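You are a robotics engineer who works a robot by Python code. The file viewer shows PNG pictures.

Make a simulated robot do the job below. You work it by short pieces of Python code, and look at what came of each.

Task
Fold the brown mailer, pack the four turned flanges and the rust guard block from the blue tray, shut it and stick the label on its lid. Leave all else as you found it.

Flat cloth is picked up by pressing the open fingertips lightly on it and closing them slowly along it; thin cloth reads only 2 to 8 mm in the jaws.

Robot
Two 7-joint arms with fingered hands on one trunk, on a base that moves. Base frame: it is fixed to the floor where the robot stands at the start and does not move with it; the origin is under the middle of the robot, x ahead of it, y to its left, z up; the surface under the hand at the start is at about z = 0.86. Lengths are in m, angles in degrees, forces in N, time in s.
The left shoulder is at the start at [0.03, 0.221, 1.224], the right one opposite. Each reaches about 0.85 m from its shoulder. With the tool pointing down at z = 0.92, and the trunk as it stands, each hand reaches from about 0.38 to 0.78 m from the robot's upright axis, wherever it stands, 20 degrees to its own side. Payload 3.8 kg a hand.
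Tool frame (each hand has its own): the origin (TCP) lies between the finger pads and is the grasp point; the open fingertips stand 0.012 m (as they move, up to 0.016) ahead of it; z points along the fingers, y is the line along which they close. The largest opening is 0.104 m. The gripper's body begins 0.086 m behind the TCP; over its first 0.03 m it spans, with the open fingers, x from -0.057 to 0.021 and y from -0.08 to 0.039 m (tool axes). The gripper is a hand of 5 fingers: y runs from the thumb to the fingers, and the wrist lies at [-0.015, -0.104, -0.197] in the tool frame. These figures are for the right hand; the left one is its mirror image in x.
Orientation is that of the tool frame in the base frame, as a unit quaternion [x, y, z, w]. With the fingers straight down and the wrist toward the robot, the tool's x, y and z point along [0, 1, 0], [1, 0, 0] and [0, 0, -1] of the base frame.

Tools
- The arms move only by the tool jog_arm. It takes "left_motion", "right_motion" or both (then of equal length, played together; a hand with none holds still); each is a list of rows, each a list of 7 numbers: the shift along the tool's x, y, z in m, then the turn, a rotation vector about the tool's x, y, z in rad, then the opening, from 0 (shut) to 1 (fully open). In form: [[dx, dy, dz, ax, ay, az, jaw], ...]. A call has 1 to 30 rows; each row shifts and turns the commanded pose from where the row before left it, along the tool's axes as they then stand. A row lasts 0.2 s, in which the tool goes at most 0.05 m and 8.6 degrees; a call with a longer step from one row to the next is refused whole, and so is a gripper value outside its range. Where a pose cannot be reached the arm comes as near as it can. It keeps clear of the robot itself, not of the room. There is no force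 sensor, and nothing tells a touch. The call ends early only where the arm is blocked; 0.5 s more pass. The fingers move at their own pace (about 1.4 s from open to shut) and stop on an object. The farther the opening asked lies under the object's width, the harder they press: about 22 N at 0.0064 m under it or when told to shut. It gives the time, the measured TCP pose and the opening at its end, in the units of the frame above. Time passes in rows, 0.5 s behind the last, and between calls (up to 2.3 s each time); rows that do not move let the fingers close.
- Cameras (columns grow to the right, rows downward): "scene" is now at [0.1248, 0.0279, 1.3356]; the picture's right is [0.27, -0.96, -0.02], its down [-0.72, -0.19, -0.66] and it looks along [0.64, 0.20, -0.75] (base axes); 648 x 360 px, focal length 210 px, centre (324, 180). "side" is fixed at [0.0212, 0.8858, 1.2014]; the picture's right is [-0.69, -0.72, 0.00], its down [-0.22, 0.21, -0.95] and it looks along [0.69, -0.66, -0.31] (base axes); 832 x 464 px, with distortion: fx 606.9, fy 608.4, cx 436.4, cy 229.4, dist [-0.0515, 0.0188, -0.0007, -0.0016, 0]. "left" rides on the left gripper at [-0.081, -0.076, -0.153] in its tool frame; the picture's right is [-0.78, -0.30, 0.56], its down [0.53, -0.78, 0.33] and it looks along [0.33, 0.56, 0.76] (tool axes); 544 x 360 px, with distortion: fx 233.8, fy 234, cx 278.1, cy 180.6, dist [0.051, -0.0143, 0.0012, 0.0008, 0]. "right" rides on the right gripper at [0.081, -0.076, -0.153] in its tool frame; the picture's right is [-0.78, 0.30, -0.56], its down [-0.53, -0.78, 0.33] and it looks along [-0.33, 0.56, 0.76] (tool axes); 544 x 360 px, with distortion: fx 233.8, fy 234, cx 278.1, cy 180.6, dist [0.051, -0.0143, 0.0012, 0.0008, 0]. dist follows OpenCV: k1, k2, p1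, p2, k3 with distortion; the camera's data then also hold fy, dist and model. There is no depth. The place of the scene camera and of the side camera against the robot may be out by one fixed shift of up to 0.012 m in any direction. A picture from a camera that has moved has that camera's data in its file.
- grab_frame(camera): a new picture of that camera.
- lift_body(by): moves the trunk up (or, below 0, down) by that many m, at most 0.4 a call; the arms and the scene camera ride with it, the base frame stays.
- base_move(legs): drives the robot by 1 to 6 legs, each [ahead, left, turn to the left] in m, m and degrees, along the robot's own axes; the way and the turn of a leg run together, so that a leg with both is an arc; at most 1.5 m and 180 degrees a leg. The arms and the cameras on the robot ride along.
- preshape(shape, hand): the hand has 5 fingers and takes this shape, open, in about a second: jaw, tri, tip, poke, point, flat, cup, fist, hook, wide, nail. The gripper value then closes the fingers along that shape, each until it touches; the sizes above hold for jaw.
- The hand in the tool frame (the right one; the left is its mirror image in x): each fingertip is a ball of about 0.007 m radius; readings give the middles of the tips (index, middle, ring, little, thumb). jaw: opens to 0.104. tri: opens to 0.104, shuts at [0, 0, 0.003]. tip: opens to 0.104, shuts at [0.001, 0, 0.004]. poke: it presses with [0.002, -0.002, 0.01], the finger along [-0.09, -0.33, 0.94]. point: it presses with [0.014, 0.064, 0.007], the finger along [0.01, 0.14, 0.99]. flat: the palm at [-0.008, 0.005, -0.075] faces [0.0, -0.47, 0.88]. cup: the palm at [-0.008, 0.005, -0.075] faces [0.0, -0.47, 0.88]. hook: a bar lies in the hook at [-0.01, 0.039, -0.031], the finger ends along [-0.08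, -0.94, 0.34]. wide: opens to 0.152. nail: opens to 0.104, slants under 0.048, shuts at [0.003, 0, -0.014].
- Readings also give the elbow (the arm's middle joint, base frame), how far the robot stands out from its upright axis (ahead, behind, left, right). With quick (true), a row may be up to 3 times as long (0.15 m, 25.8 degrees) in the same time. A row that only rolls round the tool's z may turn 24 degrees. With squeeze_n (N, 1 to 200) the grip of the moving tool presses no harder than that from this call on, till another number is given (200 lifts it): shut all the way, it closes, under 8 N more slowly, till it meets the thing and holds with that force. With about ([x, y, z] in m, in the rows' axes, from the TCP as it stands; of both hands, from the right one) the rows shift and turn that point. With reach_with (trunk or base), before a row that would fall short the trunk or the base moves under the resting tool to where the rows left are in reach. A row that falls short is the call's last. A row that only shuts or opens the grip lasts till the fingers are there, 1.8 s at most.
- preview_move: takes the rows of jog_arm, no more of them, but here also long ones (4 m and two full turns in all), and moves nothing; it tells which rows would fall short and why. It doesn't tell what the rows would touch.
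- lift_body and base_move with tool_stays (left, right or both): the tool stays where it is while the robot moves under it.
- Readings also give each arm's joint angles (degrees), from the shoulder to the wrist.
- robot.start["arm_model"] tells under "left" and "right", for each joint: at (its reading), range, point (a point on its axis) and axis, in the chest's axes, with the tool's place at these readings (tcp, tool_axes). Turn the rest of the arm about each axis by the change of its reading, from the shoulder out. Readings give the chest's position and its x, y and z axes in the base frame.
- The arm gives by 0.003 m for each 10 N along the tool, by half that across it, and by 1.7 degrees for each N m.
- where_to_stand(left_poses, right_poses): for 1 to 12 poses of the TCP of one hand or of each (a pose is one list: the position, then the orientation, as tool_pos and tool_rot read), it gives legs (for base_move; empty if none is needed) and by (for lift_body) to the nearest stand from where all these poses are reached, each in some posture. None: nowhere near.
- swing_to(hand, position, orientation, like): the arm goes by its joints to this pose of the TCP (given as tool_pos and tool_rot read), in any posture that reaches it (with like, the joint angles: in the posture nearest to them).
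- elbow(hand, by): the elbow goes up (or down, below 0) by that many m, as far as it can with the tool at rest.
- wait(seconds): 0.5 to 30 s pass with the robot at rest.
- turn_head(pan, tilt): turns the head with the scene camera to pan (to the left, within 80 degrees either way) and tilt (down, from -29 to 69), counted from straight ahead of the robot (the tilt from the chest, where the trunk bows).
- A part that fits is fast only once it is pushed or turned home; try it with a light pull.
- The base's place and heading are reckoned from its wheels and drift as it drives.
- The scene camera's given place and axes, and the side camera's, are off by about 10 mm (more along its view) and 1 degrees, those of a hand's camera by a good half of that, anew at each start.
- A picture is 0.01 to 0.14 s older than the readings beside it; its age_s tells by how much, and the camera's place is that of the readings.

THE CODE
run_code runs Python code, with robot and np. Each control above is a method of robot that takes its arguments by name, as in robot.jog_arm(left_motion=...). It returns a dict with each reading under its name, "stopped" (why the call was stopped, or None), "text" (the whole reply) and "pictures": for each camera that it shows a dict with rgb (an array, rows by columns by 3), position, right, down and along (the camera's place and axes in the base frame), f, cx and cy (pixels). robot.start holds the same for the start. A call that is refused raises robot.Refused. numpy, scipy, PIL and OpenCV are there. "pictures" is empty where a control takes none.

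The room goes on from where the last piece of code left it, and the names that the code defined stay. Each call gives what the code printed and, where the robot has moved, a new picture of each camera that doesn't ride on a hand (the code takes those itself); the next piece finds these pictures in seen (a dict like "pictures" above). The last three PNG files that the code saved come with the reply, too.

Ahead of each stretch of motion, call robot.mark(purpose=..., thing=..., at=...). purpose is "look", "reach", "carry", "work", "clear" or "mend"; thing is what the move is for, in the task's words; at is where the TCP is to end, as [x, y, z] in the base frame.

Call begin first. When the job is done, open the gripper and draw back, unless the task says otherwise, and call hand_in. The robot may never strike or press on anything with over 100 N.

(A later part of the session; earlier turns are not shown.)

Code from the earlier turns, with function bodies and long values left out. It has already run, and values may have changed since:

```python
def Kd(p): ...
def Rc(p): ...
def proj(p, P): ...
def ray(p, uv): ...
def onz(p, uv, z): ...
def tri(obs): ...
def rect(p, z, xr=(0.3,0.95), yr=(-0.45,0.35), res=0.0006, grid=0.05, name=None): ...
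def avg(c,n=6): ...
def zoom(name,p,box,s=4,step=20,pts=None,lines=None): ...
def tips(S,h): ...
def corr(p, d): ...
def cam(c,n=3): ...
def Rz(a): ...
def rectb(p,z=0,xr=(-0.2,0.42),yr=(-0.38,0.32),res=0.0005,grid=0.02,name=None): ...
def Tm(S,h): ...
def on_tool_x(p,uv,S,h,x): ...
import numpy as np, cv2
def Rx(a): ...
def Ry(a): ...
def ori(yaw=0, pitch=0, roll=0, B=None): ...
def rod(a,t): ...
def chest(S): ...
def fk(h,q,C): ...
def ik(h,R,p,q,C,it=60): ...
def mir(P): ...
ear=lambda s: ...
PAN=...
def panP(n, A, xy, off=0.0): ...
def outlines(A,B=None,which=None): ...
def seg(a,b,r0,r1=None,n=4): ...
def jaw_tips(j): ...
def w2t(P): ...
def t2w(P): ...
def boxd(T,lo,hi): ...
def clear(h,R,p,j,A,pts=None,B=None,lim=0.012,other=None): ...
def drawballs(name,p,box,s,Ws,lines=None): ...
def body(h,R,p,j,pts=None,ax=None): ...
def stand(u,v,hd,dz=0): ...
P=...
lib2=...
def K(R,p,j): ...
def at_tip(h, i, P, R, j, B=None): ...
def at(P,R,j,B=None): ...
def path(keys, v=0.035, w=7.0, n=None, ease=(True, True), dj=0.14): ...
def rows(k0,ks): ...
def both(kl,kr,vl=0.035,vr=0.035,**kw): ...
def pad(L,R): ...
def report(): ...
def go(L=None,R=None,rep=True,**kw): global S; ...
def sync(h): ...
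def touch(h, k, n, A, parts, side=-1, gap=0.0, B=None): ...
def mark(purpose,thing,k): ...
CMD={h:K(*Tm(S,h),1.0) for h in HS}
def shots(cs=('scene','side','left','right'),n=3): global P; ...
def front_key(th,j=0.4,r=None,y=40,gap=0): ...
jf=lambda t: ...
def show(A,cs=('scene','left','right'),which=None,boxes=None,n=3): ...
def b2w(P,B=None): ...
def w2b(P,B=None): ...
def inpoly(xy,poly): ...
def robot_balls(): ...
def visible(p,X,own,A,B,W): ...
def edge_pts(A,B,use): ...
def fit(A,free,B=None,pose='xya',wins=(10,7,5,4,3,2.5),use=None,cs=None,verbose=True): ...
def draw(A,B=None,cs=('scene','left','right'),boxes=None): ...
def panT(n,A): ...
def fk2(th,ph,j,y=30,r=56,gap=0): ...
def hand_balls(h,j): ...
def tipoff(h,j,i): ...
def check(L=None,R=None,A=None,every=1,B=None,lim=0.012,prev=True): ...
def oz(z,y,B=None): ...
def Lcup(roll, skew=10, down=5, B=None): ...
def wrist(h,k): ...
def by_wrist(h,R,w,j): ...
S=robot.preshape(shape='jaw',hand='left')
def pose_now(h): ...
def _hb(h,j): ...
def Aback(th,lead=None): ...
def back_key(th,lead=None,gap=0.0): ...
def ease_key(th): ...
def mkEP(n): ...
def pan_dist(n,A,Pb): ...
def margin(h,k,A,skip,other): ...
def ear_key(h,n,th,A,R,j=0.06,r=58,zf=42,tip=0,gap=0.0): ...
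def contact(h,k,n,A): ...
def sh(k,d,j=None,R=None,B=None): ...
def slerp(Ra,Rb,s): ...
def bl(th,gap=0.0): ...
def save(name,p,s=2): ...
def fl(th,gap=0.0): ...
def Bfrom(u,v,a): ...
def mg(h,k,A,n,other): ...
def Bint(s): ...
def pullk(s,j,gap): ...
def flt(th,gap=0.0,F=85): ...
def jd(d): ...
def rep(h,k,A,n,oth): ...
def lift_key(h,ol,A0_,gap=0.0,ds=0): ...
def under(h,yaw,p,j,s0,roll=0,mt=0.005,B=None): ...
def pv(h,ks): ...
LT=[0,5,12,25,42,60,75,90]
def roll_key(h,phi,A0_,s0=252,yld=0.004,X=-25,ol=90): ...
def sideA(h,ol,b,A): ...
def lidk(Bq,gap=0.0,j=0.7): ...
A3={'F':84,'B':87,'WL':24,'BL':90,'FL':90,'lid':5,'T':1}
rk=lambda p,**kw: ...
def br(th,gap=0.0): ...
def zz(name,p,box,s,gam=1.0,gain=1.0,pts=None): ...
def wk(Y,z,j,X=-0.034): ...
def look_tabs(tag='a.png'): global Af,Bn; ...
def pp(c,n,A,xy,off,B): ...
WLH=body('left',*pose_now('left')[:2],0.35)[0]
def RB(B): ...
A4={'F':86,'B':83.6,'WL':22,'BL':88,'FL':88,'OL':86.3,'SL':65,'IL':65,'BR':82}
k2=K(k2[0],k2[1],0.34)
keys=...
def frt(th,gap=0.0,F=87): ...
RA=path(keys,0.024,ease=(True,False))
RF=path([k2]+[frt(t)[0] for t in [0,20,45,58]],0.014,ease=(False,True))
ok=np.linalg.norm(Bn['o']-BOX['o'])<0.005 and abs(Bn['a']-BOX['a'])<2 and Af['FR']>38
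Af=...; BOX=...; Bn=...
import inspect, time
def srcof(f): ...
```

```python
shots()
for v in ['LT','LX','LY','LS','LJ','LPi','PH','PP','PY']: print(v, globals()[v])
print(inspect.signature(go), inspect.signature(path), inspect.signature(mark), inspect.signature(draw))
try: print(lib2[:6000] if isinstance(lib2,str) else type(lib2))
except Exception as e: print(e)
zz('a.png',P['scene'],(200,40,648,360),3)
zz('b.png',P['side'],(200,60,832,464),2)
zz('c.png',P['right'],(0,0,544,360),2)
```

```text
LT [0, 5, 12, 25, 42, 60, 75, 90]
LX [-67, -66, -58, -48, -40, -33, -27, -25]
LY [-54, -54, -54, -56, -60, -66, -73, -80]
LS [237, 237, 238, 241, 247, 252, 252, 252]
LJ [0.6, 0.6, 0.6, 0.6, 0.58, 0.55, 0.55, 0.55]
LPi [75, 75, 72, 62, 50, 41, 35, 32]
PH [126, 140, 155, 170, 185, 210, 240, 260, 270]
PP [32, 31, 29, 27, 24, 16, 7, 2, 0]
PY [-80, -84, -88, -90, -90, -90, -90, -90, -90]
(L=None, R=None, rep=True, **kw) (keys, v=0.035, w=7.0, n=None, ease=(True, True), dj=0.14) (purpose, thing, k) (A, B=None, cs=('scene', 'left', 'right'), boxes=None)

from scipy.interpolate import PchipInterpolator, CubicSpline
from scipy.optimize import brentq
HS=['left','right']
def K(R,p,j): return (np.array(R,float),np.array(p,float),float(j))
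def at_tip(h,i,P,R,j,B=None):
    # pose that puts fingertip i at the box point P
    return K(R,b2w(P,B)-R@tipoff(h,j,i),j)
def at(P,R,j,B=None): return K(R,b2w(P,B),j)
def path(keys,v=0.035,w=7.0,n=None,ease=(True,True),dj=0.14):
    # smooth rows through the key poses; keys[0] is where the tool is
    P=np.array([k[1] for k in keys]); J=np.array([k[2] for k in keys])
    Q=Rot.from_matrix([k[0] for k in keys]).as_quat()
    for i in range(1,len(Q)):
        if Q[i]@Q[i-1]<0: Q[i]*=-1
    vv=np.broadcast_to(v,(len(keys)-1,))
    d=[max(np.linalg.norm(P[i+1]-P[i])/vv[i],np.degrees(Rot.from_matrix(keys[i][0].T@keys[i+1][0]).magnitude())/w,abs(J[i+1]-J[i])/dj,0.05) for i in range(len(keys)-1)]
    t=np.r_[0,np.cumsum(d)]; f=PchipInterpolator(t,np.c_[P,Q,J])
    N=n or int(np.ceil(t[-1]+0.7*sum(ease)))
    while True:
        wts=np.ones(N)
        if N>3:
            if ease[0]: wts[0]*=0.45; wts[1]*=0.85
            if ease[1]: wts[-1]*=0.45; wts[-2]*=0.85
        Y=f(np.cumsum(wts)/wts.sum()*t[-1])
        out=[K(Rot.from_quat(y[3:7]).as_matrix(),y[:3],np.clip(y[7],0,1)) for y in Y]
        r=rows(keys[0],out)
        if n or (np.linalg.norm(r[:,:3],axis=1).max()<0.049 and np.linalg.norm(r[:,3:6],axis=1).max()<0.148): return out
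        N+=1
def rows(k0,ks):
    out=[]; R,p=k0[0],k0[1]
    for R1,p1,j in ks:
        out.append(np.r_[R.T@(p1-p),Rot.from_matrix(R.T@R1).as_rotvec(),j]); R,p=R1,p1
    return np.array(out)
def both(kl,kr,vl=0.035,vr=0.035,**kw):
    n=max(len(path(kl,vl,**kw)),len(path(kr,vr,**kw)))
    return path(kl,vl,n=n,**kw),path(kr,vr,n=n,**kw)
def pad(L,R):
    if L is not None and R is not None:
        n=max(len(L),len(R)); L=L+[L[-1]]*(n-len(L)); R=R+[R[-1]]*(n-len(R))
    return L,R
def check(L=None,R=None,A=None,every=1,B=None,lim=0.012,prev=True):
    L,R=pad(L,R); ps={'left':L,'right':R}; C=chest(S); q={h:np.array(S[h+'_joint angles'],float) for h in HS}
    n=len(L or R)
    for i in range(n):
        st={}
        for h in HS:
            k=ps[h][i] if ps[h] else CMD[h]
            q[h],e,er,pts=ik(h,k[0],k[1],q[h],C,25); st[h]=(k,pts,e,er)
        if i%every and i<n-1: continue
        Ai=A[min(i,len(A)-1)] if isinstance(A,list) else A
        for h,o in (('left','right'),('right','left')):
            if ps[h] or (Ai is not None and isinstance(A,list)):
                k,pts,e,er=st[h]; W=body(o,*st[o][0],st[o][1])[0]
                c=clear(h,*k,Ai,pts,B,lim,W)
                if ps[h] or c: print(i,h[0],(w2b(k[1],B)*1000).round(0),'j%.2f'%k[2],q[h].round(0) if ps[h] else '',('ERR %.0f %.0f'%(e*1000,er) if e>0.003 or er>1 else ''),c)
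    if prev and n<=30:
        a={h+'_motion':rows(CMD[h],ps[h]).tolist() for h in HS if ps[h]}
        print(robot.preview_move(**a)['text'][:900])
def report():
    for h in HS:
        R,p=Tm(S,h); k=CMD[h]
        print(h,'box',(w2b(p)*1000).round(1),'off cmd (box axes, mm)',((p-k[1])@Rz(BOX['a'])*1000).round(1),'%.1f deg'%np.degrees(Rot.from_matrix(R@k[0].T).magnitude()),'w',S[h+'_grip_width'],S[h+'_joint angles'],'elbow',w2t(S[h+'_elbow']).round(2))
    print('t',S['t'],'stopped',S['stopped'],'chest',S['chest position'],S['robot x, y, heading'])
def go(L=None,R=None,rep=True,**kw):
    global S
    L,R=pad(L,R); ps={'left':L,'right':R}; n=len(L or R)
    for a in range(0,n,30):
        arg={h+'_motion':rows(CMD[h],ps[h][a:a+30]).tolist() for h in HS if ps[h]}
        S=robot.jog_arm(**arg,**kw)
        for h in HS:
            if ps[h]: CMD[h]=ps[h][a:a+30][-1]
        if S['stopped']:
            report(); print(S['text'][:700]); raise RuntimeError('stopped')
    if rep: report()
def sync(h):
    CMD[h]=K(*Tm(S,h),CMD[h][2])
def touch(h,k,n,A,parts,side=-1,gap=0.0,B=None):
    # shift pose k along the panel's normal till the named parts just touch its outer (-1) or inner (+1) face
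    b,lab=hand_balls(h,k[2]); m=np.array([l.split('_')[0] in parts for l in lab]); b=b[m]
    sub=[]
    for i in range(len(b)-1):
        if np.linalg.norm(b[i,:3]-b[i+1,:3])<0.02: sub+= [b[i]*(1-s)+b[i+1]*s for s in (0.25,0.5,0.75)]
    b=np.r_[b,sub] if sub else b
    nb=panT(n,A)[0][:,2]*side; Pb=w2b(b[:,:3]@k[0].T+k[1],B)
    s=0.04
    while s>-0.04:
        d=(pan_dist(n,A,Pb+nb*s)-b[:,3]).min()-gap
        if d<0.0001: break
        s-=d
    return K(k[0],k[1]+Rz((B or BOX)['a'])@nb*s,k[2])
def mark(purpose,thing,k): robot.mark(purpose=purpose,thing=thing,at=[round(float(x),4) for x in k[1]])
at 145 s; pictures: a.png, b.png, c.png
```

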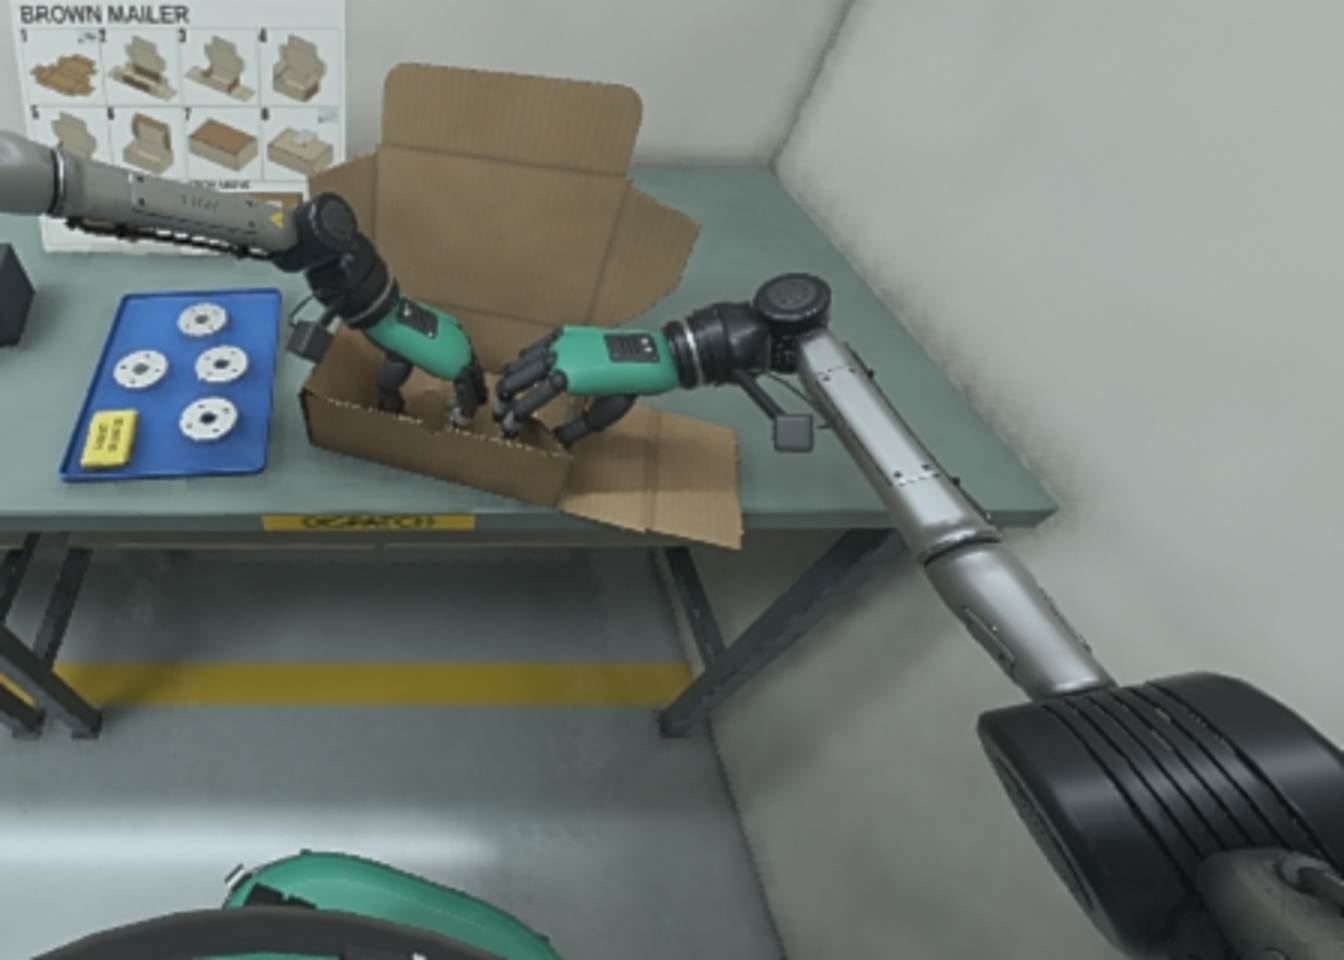

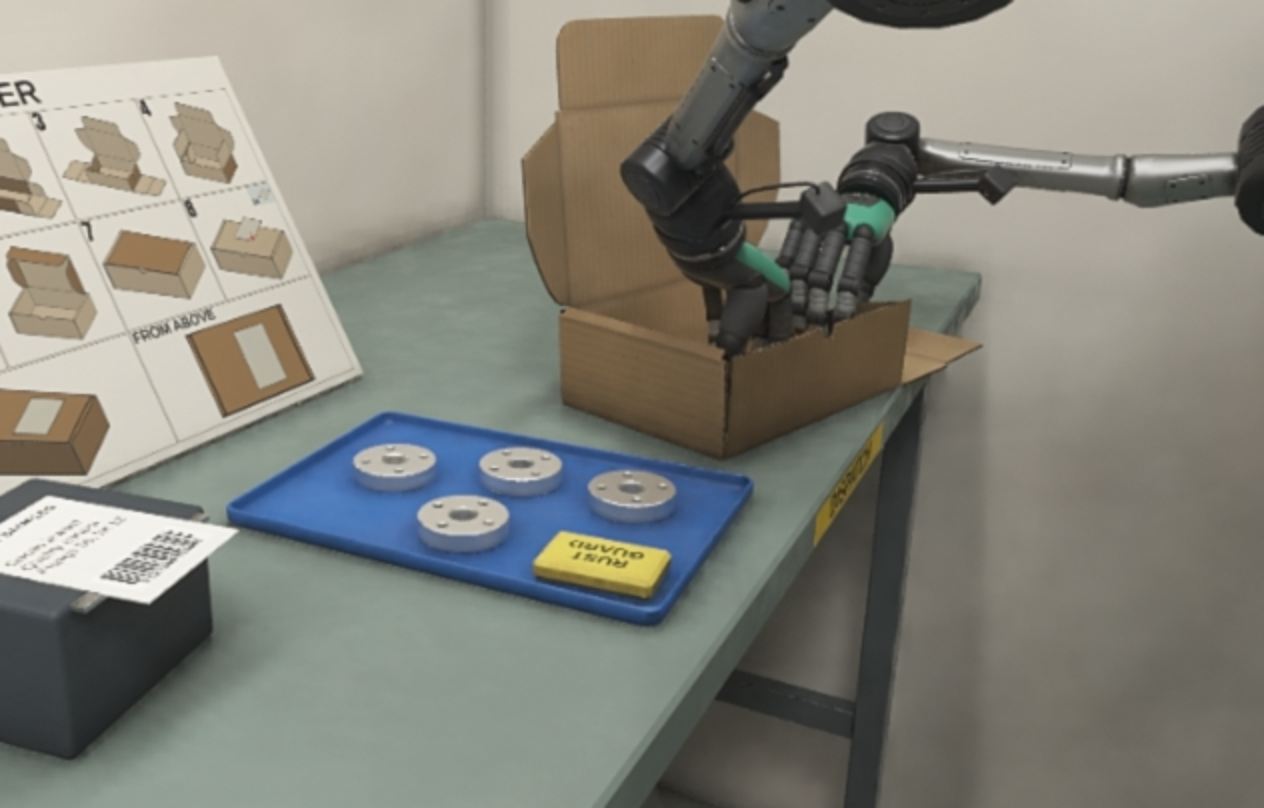

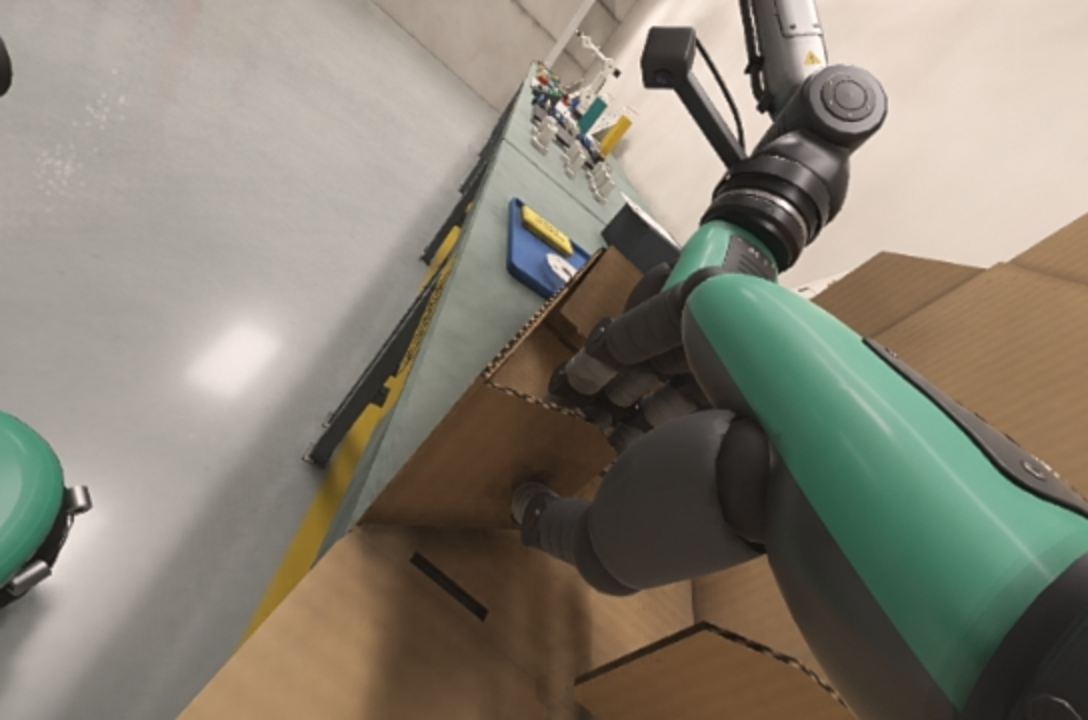

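```python
BOX=dict(o=Bn['o'].copy(),a=float(Bn['a']))
A4.update(F=90.6,FR=85,BR=83,B=83.7)
A3old=A3; A3=dict(A4)
WLH=body('left',*CMD['left'])[0]
for yaw,p in [(54,75),(45,75),(40,75),(35,72),(45,70),(54,70)]:
    k,X=under('right',yaw,p,0.6,237)
    q,e,er,pts=ik('right',k[0],k[1],np.array(S['right_joint angles'],float),chest(S),60)
    print(yaw,p,'X',round(X,1),(w2b(k[1])*1000).round(0),q.round(0),round(e*1000,1),round(er,1),contact('right',k,'IR',A3),clear('right',*k,A3,pts,None,0.02,WLH))
print(panP('IR',A3,(-76,-237),0), PAN['IR'])
for ol in LT:
    k,A=lift_key('right',ol,A4); q,e,er,pts=ik('right',k[0],k[1],q,chest(S),60)
    print(ol,(w2b(k[1])*1000).round(0),q.round(0),round(e*1000,1),contact('right',k,'IR',A),clear('right',*k,A,pts,None,0.015,WLH))
```

```text
54 75 X -99.1 [ -84. -220.  -49.] [ 16. -20. -20.  38.  55. 102. -60.] 0.0 0.0 ('index', array([ -79., -216.])) table/cam -14, OR/index 1, SR/index 1, IR/index 0
45 75 X -74.4 [ -76. -220.  -52.] [ 10. -13. -29.  49.  58.  94. -60.] 0.0 0.0 ('index', array([ -80., -207.])) table/cam 3, OR/index -0, SR/index 0, IR/index 0
40 75 X -73.6 [ -77. -220.  -51.] [  7.  -8. -32.  55.  59.  90. -61.] 0.0 0.0 ('index', array([ -82., -208.])) table/index_tip 5, OR/index 2, SR/index 0, IR/index 0
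35 72 X -72.7 [ -79. -219.  -51.] [  2.  -5. -33.  65.  60.  83. -62.] 0.0 0.0 ('index', array([ -83., -209.])) table/index_tip 5, OR/index 3, SR/index 1, IR/index 0
45 70 X -78.8 [ -82. -217.  -51.] [  5. -14. -25.  58.  56.  88. -63.] 0.0 0.0 ('index', array([ -83., -207.])) table/cam 4, OR/index 1, SR/index 0, IR/index 0
54 70 X -114.5 [ -99. -217.    7.] [  3. -15. -29.  69.  59.  94. -77.] 0.0 0.0 ('thumb_tip', array([-106., -208.])) table/cam -11
[-0.076  -0.237  -0.0011] ('SR', (0, -206), (-1, 0), [(-77, -206), (-73.5, -278.5), (-57, -278.5), (-56, -281), (-28, -281), (-27, -278.5), (27, -278.5), (28, -281), (56, -281), (57, -278.5), (73.5, -278.5), (77, -206)])
0 [ -84. -242.  -65.] [ 24.  39. -65.  56.  25.  74.  22.] 0.0 ('ring', array([ -76., -277.])) table/ring_tip 6, IR/ring 0
5 [ -83. -244.  -46.] [ 23.  43. -64.  63.  26.  71.  21.] 0.0 ('ring', array([ -75., -279.])) table/ring_tip 6, IR/ring 0
12 [ -76. -246.  -23.] [ 24.  49. -64.  72.  27.  64.  22.] 0.0 ('middle', array([ -78., -271.])) table/ring_tip 10, IR/middle 0
25 [ -69. -244.   18.] [ 28.  60. -64.  89.  27.  47.  26.] 0.0 ('index_tip', array([ -63., -235.])) IR/index_tip -0
42 [ -63. -225.   67.] [ 41.  68. -70. 102.  17.  30.  43.] 0.0 ('index_tip', array([ -55., -246.])) IR/index_tip -0
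60 [ -55. -194.   98.] [ 64.  67. -85. 104.  -5.  24.  71.] 0.0 ('index_tip', array([ -49., -253.])) IR/index_tip -0
75 [ -47. -164.  109.] [ 78.  60. -94. 100. -19.  27.  89.] 0.0 ('index_tip', array([ -43., -254.])) IR/index_tip 0
90 [ -41. -132.  109.] [ 81.  52. -96.  93. -24.  33.  94.] 0.0 ('index_tip', array([ -42., -254.])) IR/index_tip -0
at 145 s; pictures: none, as the robot has not moved
```

```python
q0=np.array([24,39,-65,56,25,74,22.])
for yaw,p in [(-54,75),(-45,75),(-40,75),(-35,72),(-45,70),(-54,70)]:
    k,X=under('right',yaw,p,0.6,237)
    q,e,er,pts=ik('right',k[0],k[1],q0,chest(S),60)
    print(yaw,p,'X',round(X,1),(w2b(k[1])*1000).round(0),q.round(0),round(e*1000,1),round(er,1),contact('right',k,'IR',A3),clear('right',*k,A3,pts,None,0.02,WLH))
ku=lift_key('right',0,A4,gap=0.008)[0]
RA=[CMD['right'],frt(110,F=90)[0],frt(84,gap=0.003,F=90)[0],at((-.040,-.122,.070),ori(82,17),0.3),at((-.052,-.140,.108),ori(76,24),0.4),at((-.098,-.212,.095),ori(64,44),0.55),at((-.128,-.270,0),ori(59,64),0.6),sh(ku,(-.034,-.036,.006)),ku]
print([(w2b(k[1])*1000).round(0) for k in RA])
Rr=path(RA,v=[0.012,0.012,0.025,0.035,0.04,0.04,0.03,0.018])
print(len(Rr))
check(None,Rr,A4,lim=0.015)
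```

```text
-54 75 X -65.9 [ -83. -242.  -65.] [ 24.  39. -64.  56.  25.  74.  22.] 0.0 0.0 ('ring', array([ -74., -277.])) table/ring_tip 5, IR/ring 0
-45 75 X -63.3 [ -81. -239.  -64.] [ 18.  40. -60.  64.  31.  68.  12.] 0.0 0.0 ('ring', array([ -78., -275.])) table/ring_tip 5, IR/ring 0
-40 75 X -61.8 [ -79. -237.  -63.] [ 15.  40. -57.  67.  34.  65.   7.] 0.0 0.0 ('ring', array([ -80., -274.])) table/ring_tip 5, IR/ring 0
-35 72 X -60.3 [ -79. -237.  -64.] [ 11.  41. -54.  74.  39.  59.  -0.] 0.0 0.0 ('ring', array([ -81., -271.])) table/ring_tip 5, IR/ring 0
-45 70 X -63.5 [ -83. -241.  -66.] [ 17.  44. -60.  70.  32.  61.  11.] 0.0 0.0 ('ring', array([ -77., -274.])) table/ring_tip 5, IR/ring 0
-54 70 X -66.1 [ -85. -244.  -67.] [ 23.  44. -65.  63.  25.  67.  21.] 0.0 0.0 ('ring', array([ -74., -276.])) table/ring_tip 5, IR/ring 0
[array([-40., -81.,  39.]), array([-36., -99.,  40.]), array([ -38., -122.,   39.]), array([ -40., -122.,   70.]), array([ -52., -140.,  108.]), array([ -98., -212.,   95.]), array([-128., -270.,    0.]), array([-118., -278.,  -67.]), array([ -84., -242.,  -73.])]
21
0 r [-39. -86.  40.] j0.20 [ 48.  17. -37.  62.  98. -82. -84.]  FR/thumb -6, OTHER/ring_tip 31
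1 r [-37. -95.  40.] j0.19 [ 45.  20. -37.  70.  96. -77. -82.]  FR/thumb -6
2 r [ -36. -107.   40.] j0.18 [ 41.  25. -36.  80.  92. -70. -77.]  FR/thumb_tip -6
3 r [ -37. -118.   39.] j0.18 [ 37.  29. -36.  89.  87. -63. -71.]  FR/thumb_tip -0
4 r [ -38. -122.   39.] j0.18 [ 35.  31. -36.  93.  82. -60. -65.]  FR/thumb_tip 4, BR/little_tip 15
5 r [ -39. -122.   51.] j0.23 [ 38.  30. -37.  91.  84. -64. -58.]  FR/thumb_tip 7
6 r [ -40. -122.   70.] j0.30 [ 41.  30. -36.  90.  84. -67. -50.]  FR/thumb_tip 10
7 r [ -48. -133.  102.] j0.37 [ 37.  34. -32.  98.  86. -64. -45.]  
8 r [ -59. -150.  108.] j0.43 [ 29.  38. -27. 104.  89. -58. -46.]  
9 r [ -72. -171.  105.] j0.48 [ 19.  41. -20. 109.  94. -52. -50.]  
10 r [ -87. -193.  100.] j0.52 [  8.  42. -12. 112. 100. -47. -58.]  
11 r [ -99. -214.   94.] j0.55 [ -2.  40.  -5. 113. 109. -46. -69.]  
12 r [-112. -236.   72.] j0.58 [ -9.  33.   2. 109. 117. -51. -83.]  
13 r [-123. -258.   35.] j0.59 [-12.  25.   6. 100. 124. -60. -97.]  
14 r [-128. -270.   -0.] j0.60 [ -11.   19.    8.   90.  128.  -68. -108.]  
15 r [-126. -275.  -35.] j0.60 [  -6.   14.   10.   76.  131.  -76. -117.]  IR/ring_tip 14
16 r [-120. -277.  -63.] j0.60 [  -1.   11.   12.   63.  132.  -83. -125.]  
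17 r [-113. -275.  -69.] j0.60 [   2.   10.   12.   59.  131.  -85. -126.]  
18 r [-102. -265.  -72.] j0.60 [   4.    9.   13.   56.  129.  -85. -126.]  
19 r [ -91. -251.  -73.] j0.60 [   7.    7.   12.   54.  128.  -84. -127.]  IR/ring 11
20 r [ -84. -242.  -73.] j0.60 [   8.    6.   13.   53.  126.  -84. -127.]  table/ring_tip 6, IR/ring 8
every row is in reach
at 145 s; pictures: scene, side
```

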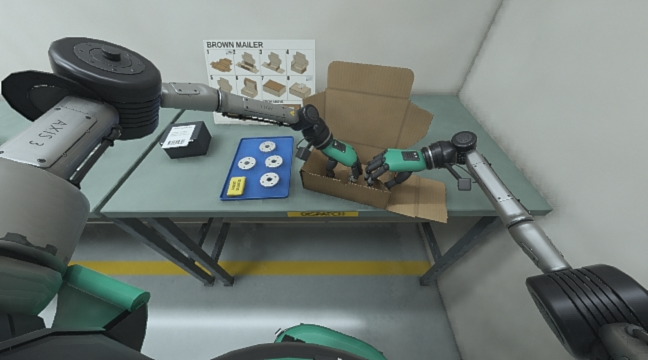

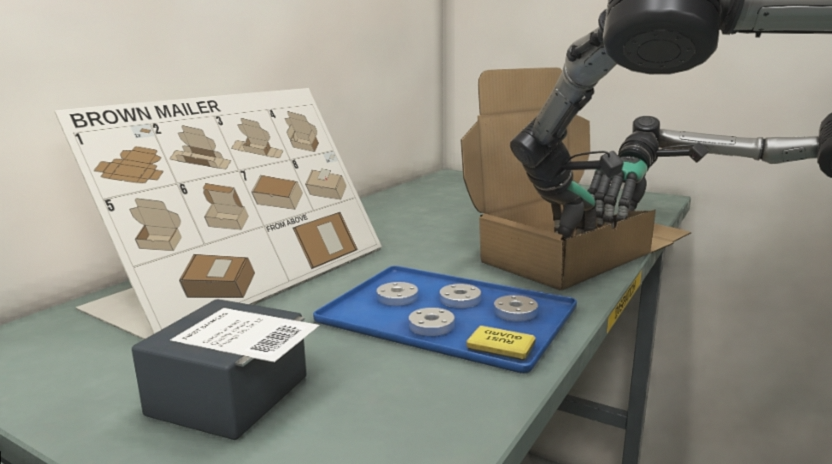

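```python
print([j['range'] for j in robot.start['arm_model']['right']['joints']] if 'joints' in robot.start['arm_model']['right'] else robot.start['arm_model']['right'])
LK=[lift_key('right',o,A4)[0] for o in LT]
RK=[roll_key('right',p,A4)[0] for p in [140,155,170,185,210,240,264]]
ks=RA[2:]+LK+RK
print(len(ks))
t=robot.preview_move(right_motion=rows(CMD['right'],ks).tolist())['text']; print(t[:900])
q=np.array(S['right_joint angles'],float)
for k in ks:
    q,e,er,pts=ik('right',k[0],k[1],q,chest(S),60); print((w2b(k[1])*1000).round(0),q.round(0),round(e*1000,1),round(er,1))
```

```text
{'at': [34.09, 4.3, -25.93, 122.86, 0.96, -114.85, 26.64], 'range': [[-66.0, 170.0], [-23.0, 147.0], [-147.0, 147.0], [2.0, 144.0], [-164.0, 164.0], [-115.0, 115.0], [-172.0, 172.0]], 'point': [[0.0398, -0.1522, 0.0002], [0.0398, -0.2212, 0.0002], [0.0888, -0.2278, -0.0721], [0.2256, -0.2302, -0.2268], [0.2872, -0.1824, -0.1506], [0.3625, -0.0916, 0.0387], [0.3985, -0.0916, -0.0028]], 'axis': [[0.0, -1.0, -0.0001], [-0.8281, 0.0, -0.5606], [0.559, -0.0749, -0.8258], [0.3243, -0.8969, 0.3009], [0.3377, 0.4068, 0.8488], [0.339, -0.8938, 0.2936], [0.6549, 0.0001, -0.7557]], 'slides': [False, False, False, False, False, False, False], 'tcp': [0.4801, -0.0766, -0.1509], 'tool_axes': [[-0.0001, 1.0, 0.0001], [0.9977, 0.0001, 0.0682], [0.0682, 0.0001, -0.9977]], 'A': array([[ 0.    , -1.    , -0.0001],
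       [-0.8281,  0.    , -0.5606],
       [ 0.559 , -0.0749, -0.8258],
       [ 0.3243, -0.8968,  0.3009],
       [ 0.3377,  0.4068,  0.8488],
       [ 0.339 , -0.8938,  0.2936],
       [ 0.6549,  0.0001, -0.7557]]), 'P': array([[ 0.0398, -0.1522,  0.0002],
       [ 0.0398, -0.2212,  0.0002],
       [ 0.0888, -0.2278, -0.0721],
       [ 0.2256, -0.2302, -0.2268],
       [ 0.2872, -0.1824, -0.1506],
       [ 0.3625, -0.0916,  0.0387],
       [ 0.3985, -0.0916, -0.0028]]), 'q0': array([  34.09,    4.3 ,  -25.93,  122.86,    0.96, -114.85,   26.64]), 'lim': array([[ -66.,  170.],
       [ -23.,  147.],
       [-147.,  147.],
       [  16.,  144.],
       [-164.,  164.],
       [-115.,  115.],
       [-172.,  172.]]), 'R0': array([[-0.0001,  0.9977,  0.0682],
       [ 1.    ,  0.0001,  0.0001],
       [ 0.0001,  0.0682, -0.9977]])}
22
every row is in reach
right fingertips at the last pose, as now bent (base frame): [[0.506, -0.016, 0.895], [0.523, -0.016, 0.895], [0.539, -0.016, 0.898], [0.555, -0.015, 0.911], [0.51, -0.052, 0.895]]
[ -38. -122.   39.] [ 35.  31. -36.  93.  83. -60. -67.] 0.0 0.0
[ -40. -122.   70.] [ 41.  30. -36.  90.  84. -68. -50.] 0.0 0.0
[ -52. -140.  108.] [ 34.  36. -30. 100.  87. -62. -45.] 0.0 0.0
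[ -98. -212.   95.] [ -1.  39.  -5. 113. 107. -47. -67.] 0.0 0.0
[-128. -270.    0.] [ -10.   15.   12.   90.  123.  -71. -105.] 0.0 0.0
[-118. -278.  -67.] [   2.    6.   19.   60.  124.  -88. -123.] 0.0 0.0
[ -84. -242.  -73.] [   9.    3.   20.   53.  119.  -87. -126.] 0.0 0.0
[ -84. -242.  -65.] [   8.    2.   21.   56.  118.  -86. -124.] 0.0 0.0
[ -83. -244.  -46.] [   6.    1.   21.   63.  118.  -84. -120.] 0.0 0.0
[ -76. -246.  -23.] [   3.    1.   20.   72.  115.  -79. -113.] 0.0 0.0
[ -69. -244.   18.] [ -0.   6.  15.  89. 108. -70. -97.] 0.0 0.0
[ -63. -225.   67.] [  2.  14.   8. 102.  95. -64. -76.] 0.0 0.0
[ -55. -194.   98.] [ 11.  21.  -0. 104.  87. -65. -61.] 0.0 0.0
[ -47. -164.  109.] [ 21.  23.  -9. 100.  85. -69. -56.] 0.0 0.0
[ -41. -132.  109.] [ 29.  22. -16.  94.  86. -72. -58.] 0.0 0.0
[ -39. -121.  102.] [ 33.  21. -20.  89.  88. -74. -61.] 0.0 0.0
[ -37. -112.   94.] [ 37.  21. -24.  84.  90. -75. -63.] 0.0 0.0
[ -36. -106.   85.] [ 39.  21. -27.  81.  90. -76. -65.] 0.0 0.0
[ -36. -100.   75.] [ 41.  21. -30.  81.  89. -74. -63.] 0.0 0.0
[ -36. -101.   59.] [ 44.  22. -36.  81.  84. -74. -59.] 0.0 0.0
[ -36. -107.   42.] [ 48.  23. -43.  80.  79. -75. -54.] 0.0 0.0
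[ -36. -115.   34.] [ 51.  24. -47.  80.  77. -76. -51.] 0.0 0.0
at 145 s; pictures: scene, side
```

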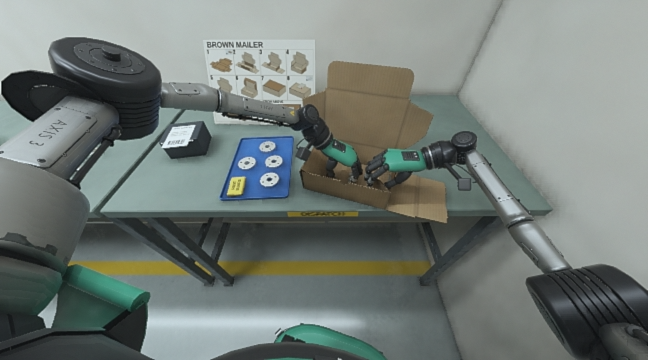

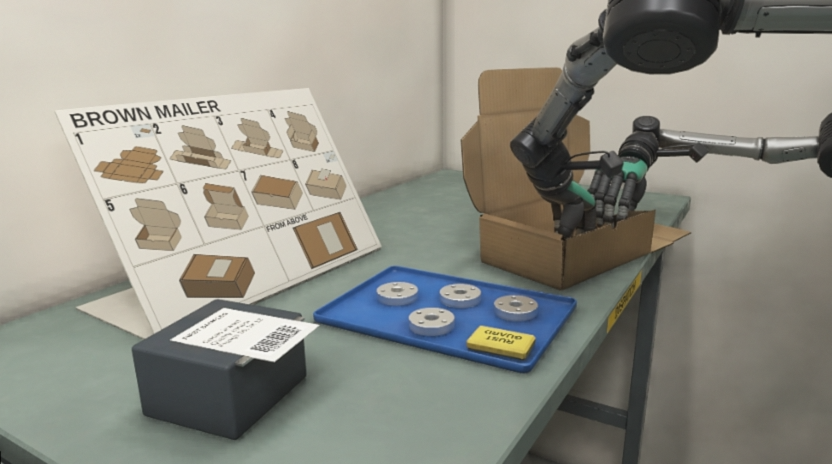

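```python
mark('reach','right side flap of the brown mailer',ku)
go(None,Rr)
shots()
A5,B5=fit(A4,['F','B','FR','BR','OR','IR'],B=BOX)
print(A5,B5,w2t(B5['o']))
draw(A5,B5)
```

```text
left box [-21.   16.7  11.2] off cmd (box axes, mm) [ 3.3 -4.9  9.8] 0.6 deg w 0.0365 [98.8, 33.2, -125.1, 76.3, -34.7, 38.8, 107.5] elbow [-0.06  0.49  0.37]
right box [ -81.7 -242.3  -71.7] off cmd (box axes, mm) [ 2.1 -0.8  1.3] 0.3 deg w 0.0621 [8.3, 9.2, 7.2, 51.9, 132.3, -82.4, -129.2] elbow [-0.43 -0.06  0.08]
t 150.1 stopped None chest [-0.0104, -0.0004, 1.2259] [0.0024, -0.0018, -0.0]
fit table [119.4 148.4   2.2] a -2.4 p 0.0 r 0.0 F=88.1(0.2) B=83.9(0.1) FR=86.7(0.6) BR=85.6(0.4) OR=1.3(0.2) IR=-1.2(0.6) n [547, 458, 238, 268] med 0.52
{'F': np.float64(88.1424924056353), 'B': np.float64(83.94400780473293), 'WL': 22, 'BL': 88, 'FL': 88, 'OL': 86.3, 'SL': 65, 'IL': 65, 'BR': np.float64(85.55579555591251), 'FR': np.float64(86.73350294004334), 'OR': np.float64(1.310216976230084), 'IR': np.float64(-1.2250564651684976)} {'o': array([0.5515, 0.0812, 0.863 ]), 'a': np.float64(-2.4345564193940508)} [0.1194 0.1484 0.0022]
at 150 s; pictures: scene, side, a.png, b.png, c.png
```

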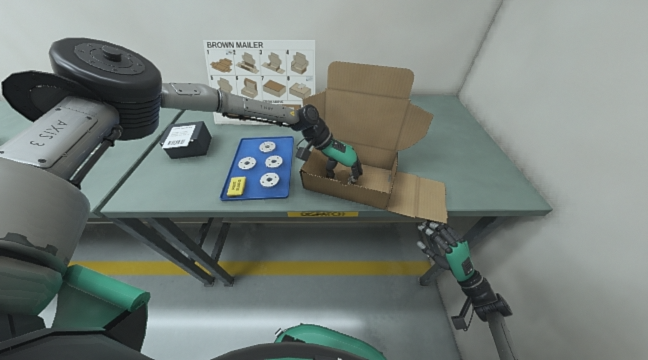

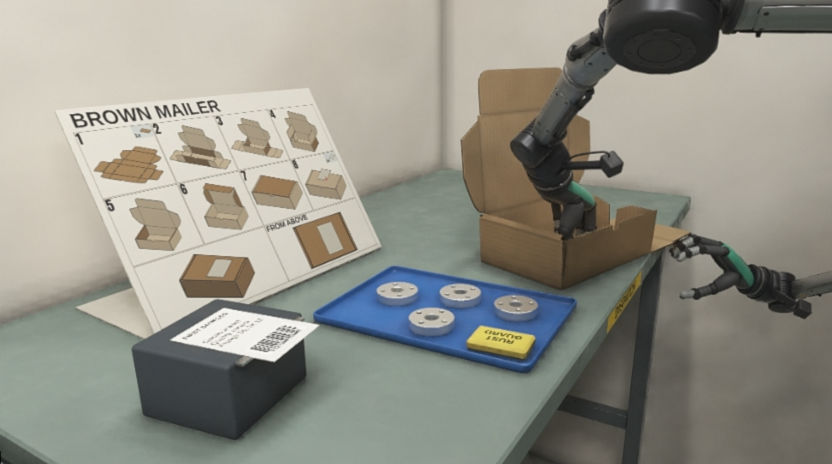

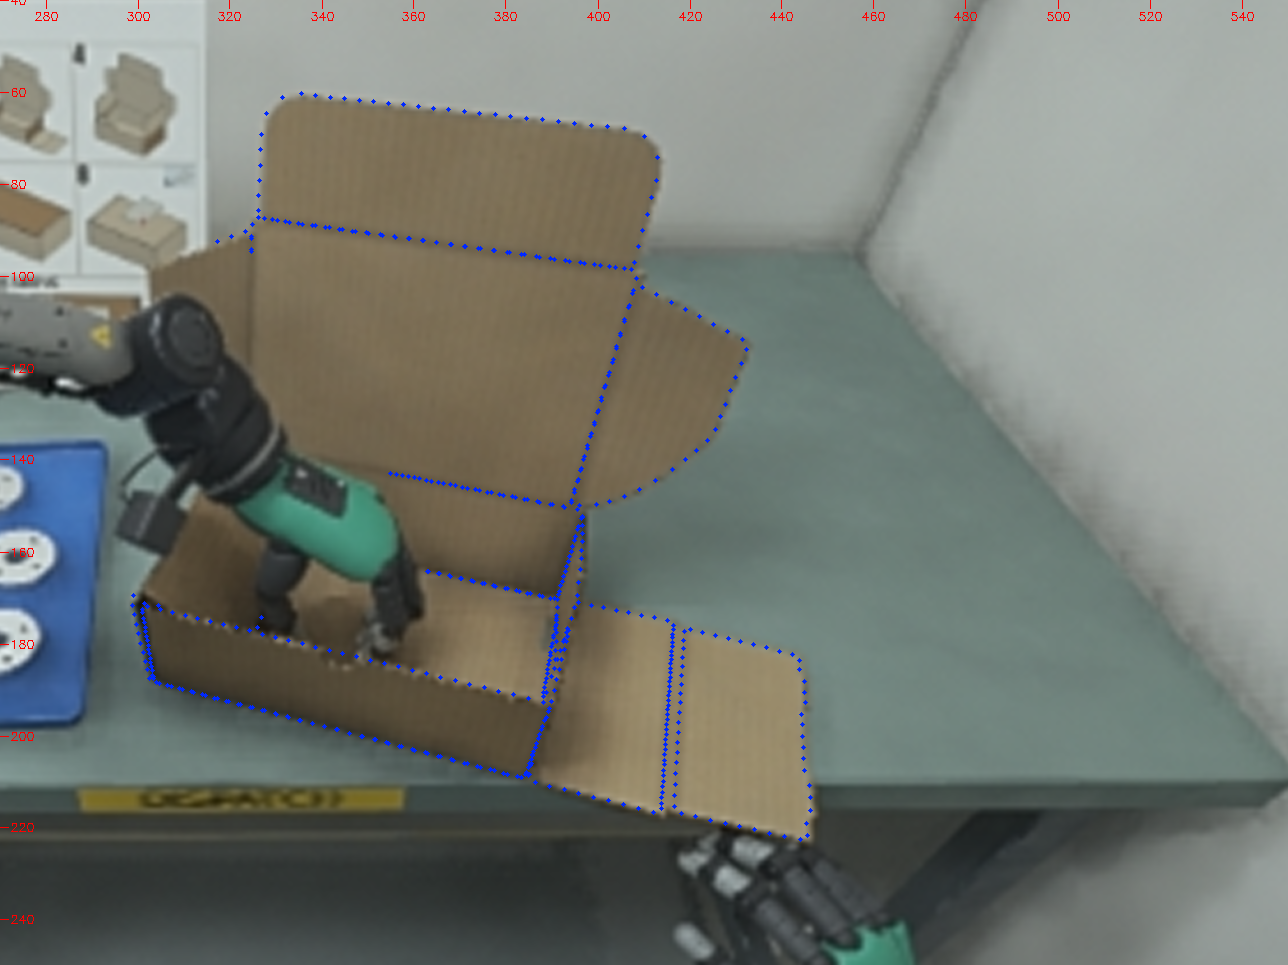

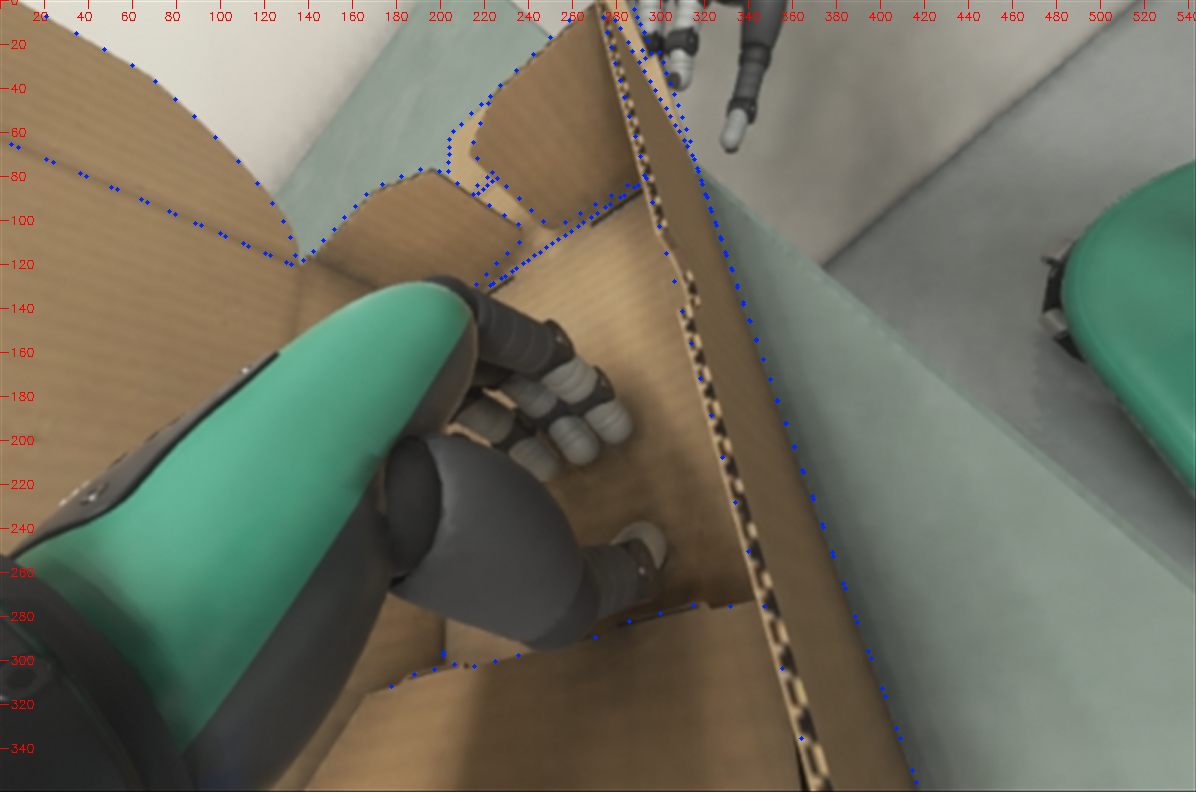

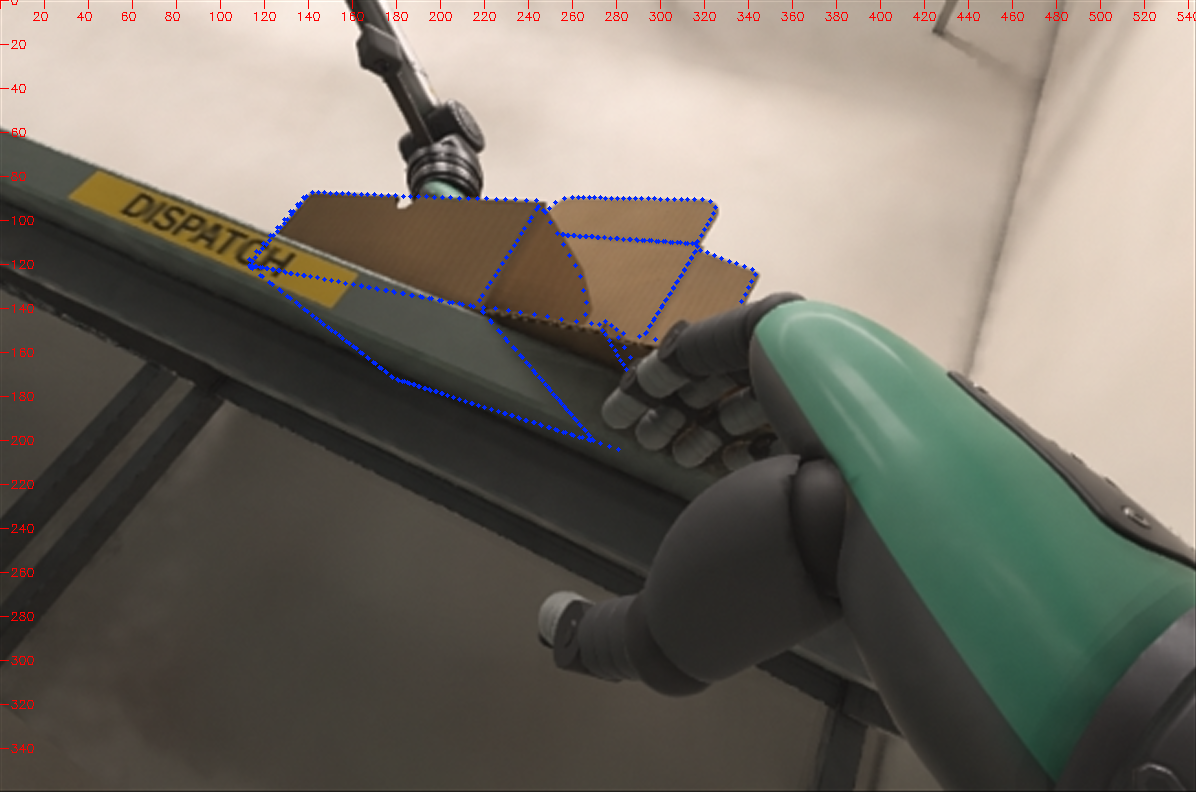

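```python
BOX=dict(o=B5['o'].copy(),a=float(B5['a']))
A4.update(F=88.1,B=83.9,FR=90,BR=85.6)
zb=lambda k: sh(k,(-0.001,0.001,-0.002))
LKA=[lift_key('right',o,A4) for o in LT[1:]]
RKA=[roll_key('right',p,A4) for p in [140,155,170]]
ks=[CMD['right']]+[zb(k) for k,A in LKA+RKA]
ks[1]=sh(ks[1],(0,0,0.002))
Rr=path(ks,v=[0.014,0.016,0.02,0.022,0.022,0.02,0.018,0.014,0.014,0.014])
print(len(Rr))
WLH=body('left',*pose_now('left'))[0] if callable(pose_now) else WLH
for k,A in LKA+RKA:
    print({n:round(A[n]) for n in ('OR','SR')},end=' '); rep('right',zb(k),A,'IR',WLH)
    print('   L:',clear('left',*CMD['left'],A,None,None,0.02))
print(pv('right',Rr))
```

```text
18
Traceback (most recent call last):
  File "code130", line 11, in <module>
    WLH=body('left',*pose_now('left'))[0] if callable(pose_now) else WLH
        ~~~~^^^^^^^^^^^^^^^^^^^^^^^^^^
TypeError: body() missing 1 required positional argument: 'j'
at 150 s; pictures: none, as the robot has not moved
```

```python
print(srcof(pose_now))
def now(h): return K(*Tm(S,h),CMD[h][2])
WLH=body('left',*now('left'))[0]
for k,A in LKA+RKA:
    print({n:round(A[n]) for n in ('OR','SR')},end=' '); rep('right',zb(k),A,'IR',WLH)
    print('   L:',clear('left',*now('left'),A,None,None,0.02))
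print(pv('right',Rr))
```

```text
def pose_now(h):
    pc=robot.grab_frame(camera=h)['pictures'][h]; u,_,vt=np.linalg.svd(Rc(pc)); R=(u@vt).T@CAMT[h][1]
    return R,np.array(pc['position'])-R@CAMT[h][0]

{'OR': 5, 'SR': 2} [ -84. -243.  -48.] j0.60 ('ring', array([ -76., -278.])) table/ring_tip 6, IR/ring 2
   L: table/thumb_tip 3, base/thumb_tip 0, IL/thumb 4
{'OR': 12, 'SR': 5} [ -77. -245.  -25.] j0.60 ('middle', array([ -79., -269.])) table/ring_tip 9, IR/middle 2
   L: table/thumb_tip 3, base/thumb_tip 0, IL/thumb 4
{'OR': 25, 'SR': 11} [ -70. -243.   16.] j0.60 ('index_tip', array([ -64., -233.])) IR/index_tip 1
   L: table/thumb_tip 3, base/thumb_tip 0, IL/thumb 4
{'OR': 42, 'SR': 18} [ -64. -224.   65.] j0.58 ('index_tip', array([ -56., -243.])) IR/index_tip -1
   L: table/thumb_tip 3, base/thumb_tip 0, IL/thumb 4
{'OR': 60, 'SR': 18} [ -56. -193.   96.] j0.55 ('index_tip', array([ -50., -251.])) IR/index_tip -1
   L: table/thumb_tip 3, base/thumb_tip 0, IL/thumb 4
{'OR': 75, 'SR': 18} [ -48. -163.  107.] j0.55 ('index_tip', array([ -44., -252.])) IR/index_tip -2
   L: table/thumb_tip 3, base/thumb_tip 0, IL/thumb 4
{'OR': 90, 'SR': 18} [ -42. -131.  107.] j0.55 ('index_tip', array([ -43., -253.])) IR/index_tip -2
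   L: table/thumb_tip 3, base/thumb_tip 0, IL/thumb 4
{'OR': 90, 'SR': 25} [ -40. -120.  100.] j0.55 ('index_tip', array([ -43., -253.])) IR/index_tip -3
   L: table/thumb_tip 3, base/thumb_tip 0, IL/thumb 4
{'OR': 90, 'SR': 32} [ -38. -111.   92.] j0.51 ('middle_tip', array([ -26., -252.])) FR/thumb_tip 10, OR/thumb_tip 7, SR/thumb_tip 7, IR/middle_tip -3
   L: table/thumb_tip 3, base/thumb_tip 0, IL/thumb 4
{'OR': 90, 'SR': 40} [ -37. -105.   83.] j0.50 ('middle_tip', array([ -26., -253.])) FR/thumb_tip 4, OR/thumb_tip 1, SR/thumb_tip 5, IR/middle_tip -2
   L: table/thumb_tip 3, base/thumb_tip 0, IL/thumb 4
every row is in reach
at 150 s; pictures: scene, side
```

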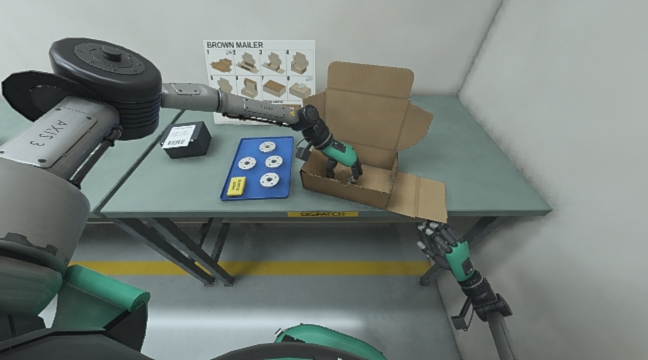

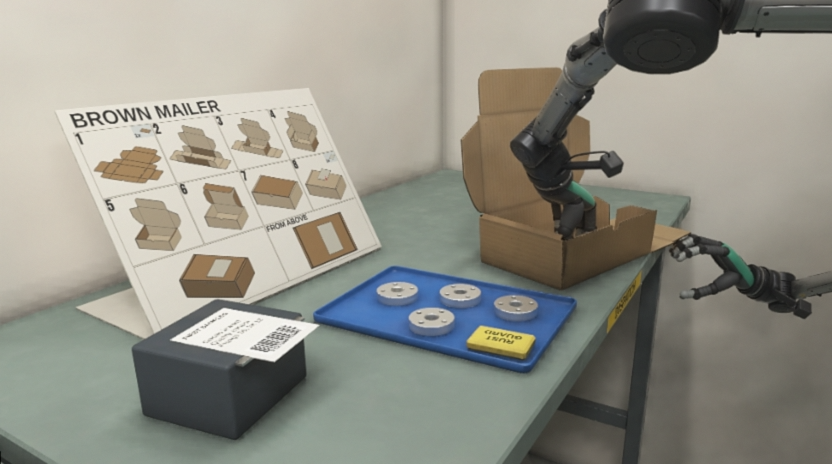

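```python
mark('work','right side wall of the brown mailer (fold up and roll over)',Rr[-1])
go(None,Rr)
shots()
A5,B5=fit(RKA[-1][1],['F','B','OR','SR','IR'],B=BOX)
print({k:round(float(v),1) for k,v in A5.items()},w2t(B5['o']))
draw(A5,B5)
```

```text
left box [-22.5  16.5  10.7] off cmd (box axes, mm) [ 1.6 -4.6  9.3] 0.6 deg w 0.0367 [98.9, 33.2, -125.1, 76.3, -34.7, 38.8, 107.6] elbow [-0.06  0.49  0.37]
right box [ -36.1 -107.4   86.1] off cmd (box axes, mm) [ 0.9 -2.7  3.3] 0.2 deg w 0.0522 [42.7, 25.7, -34.2, 80.8, 97.0, -70.9, -65.2] elbow [-0.31 -0.16  0.17]
t 154.2 stopped None chest [-0.0104, -0.0004, 1.2257] [0.0024, -0.0018, -0.0]
fit table [118.6 149.    2.2] a -2.4 p 0.0 r 0.0 F=88.6(0.2) B=83.6(0.1) OR=87.9(0.2) SR=80.1(1.7) IR=-2.3(1.8) n [376, 463, 242, 306] med 0.70
{'F': 88.6, 'B': 83.6, 'WL': 22.0, 'BL': 88.0, 'FL': 88.0, 'OL': 86.3, 'SL': 65.0, 'IL': 65.0, 'BR': 90.0, 'FR': 90.0, 'OR': 87.9, 'SR': 80.1, 'IR': -2.3} [0.1186 0.149  0.0022]
at 154 s; pictures: scene, side, a.png, b.png, c.png
```

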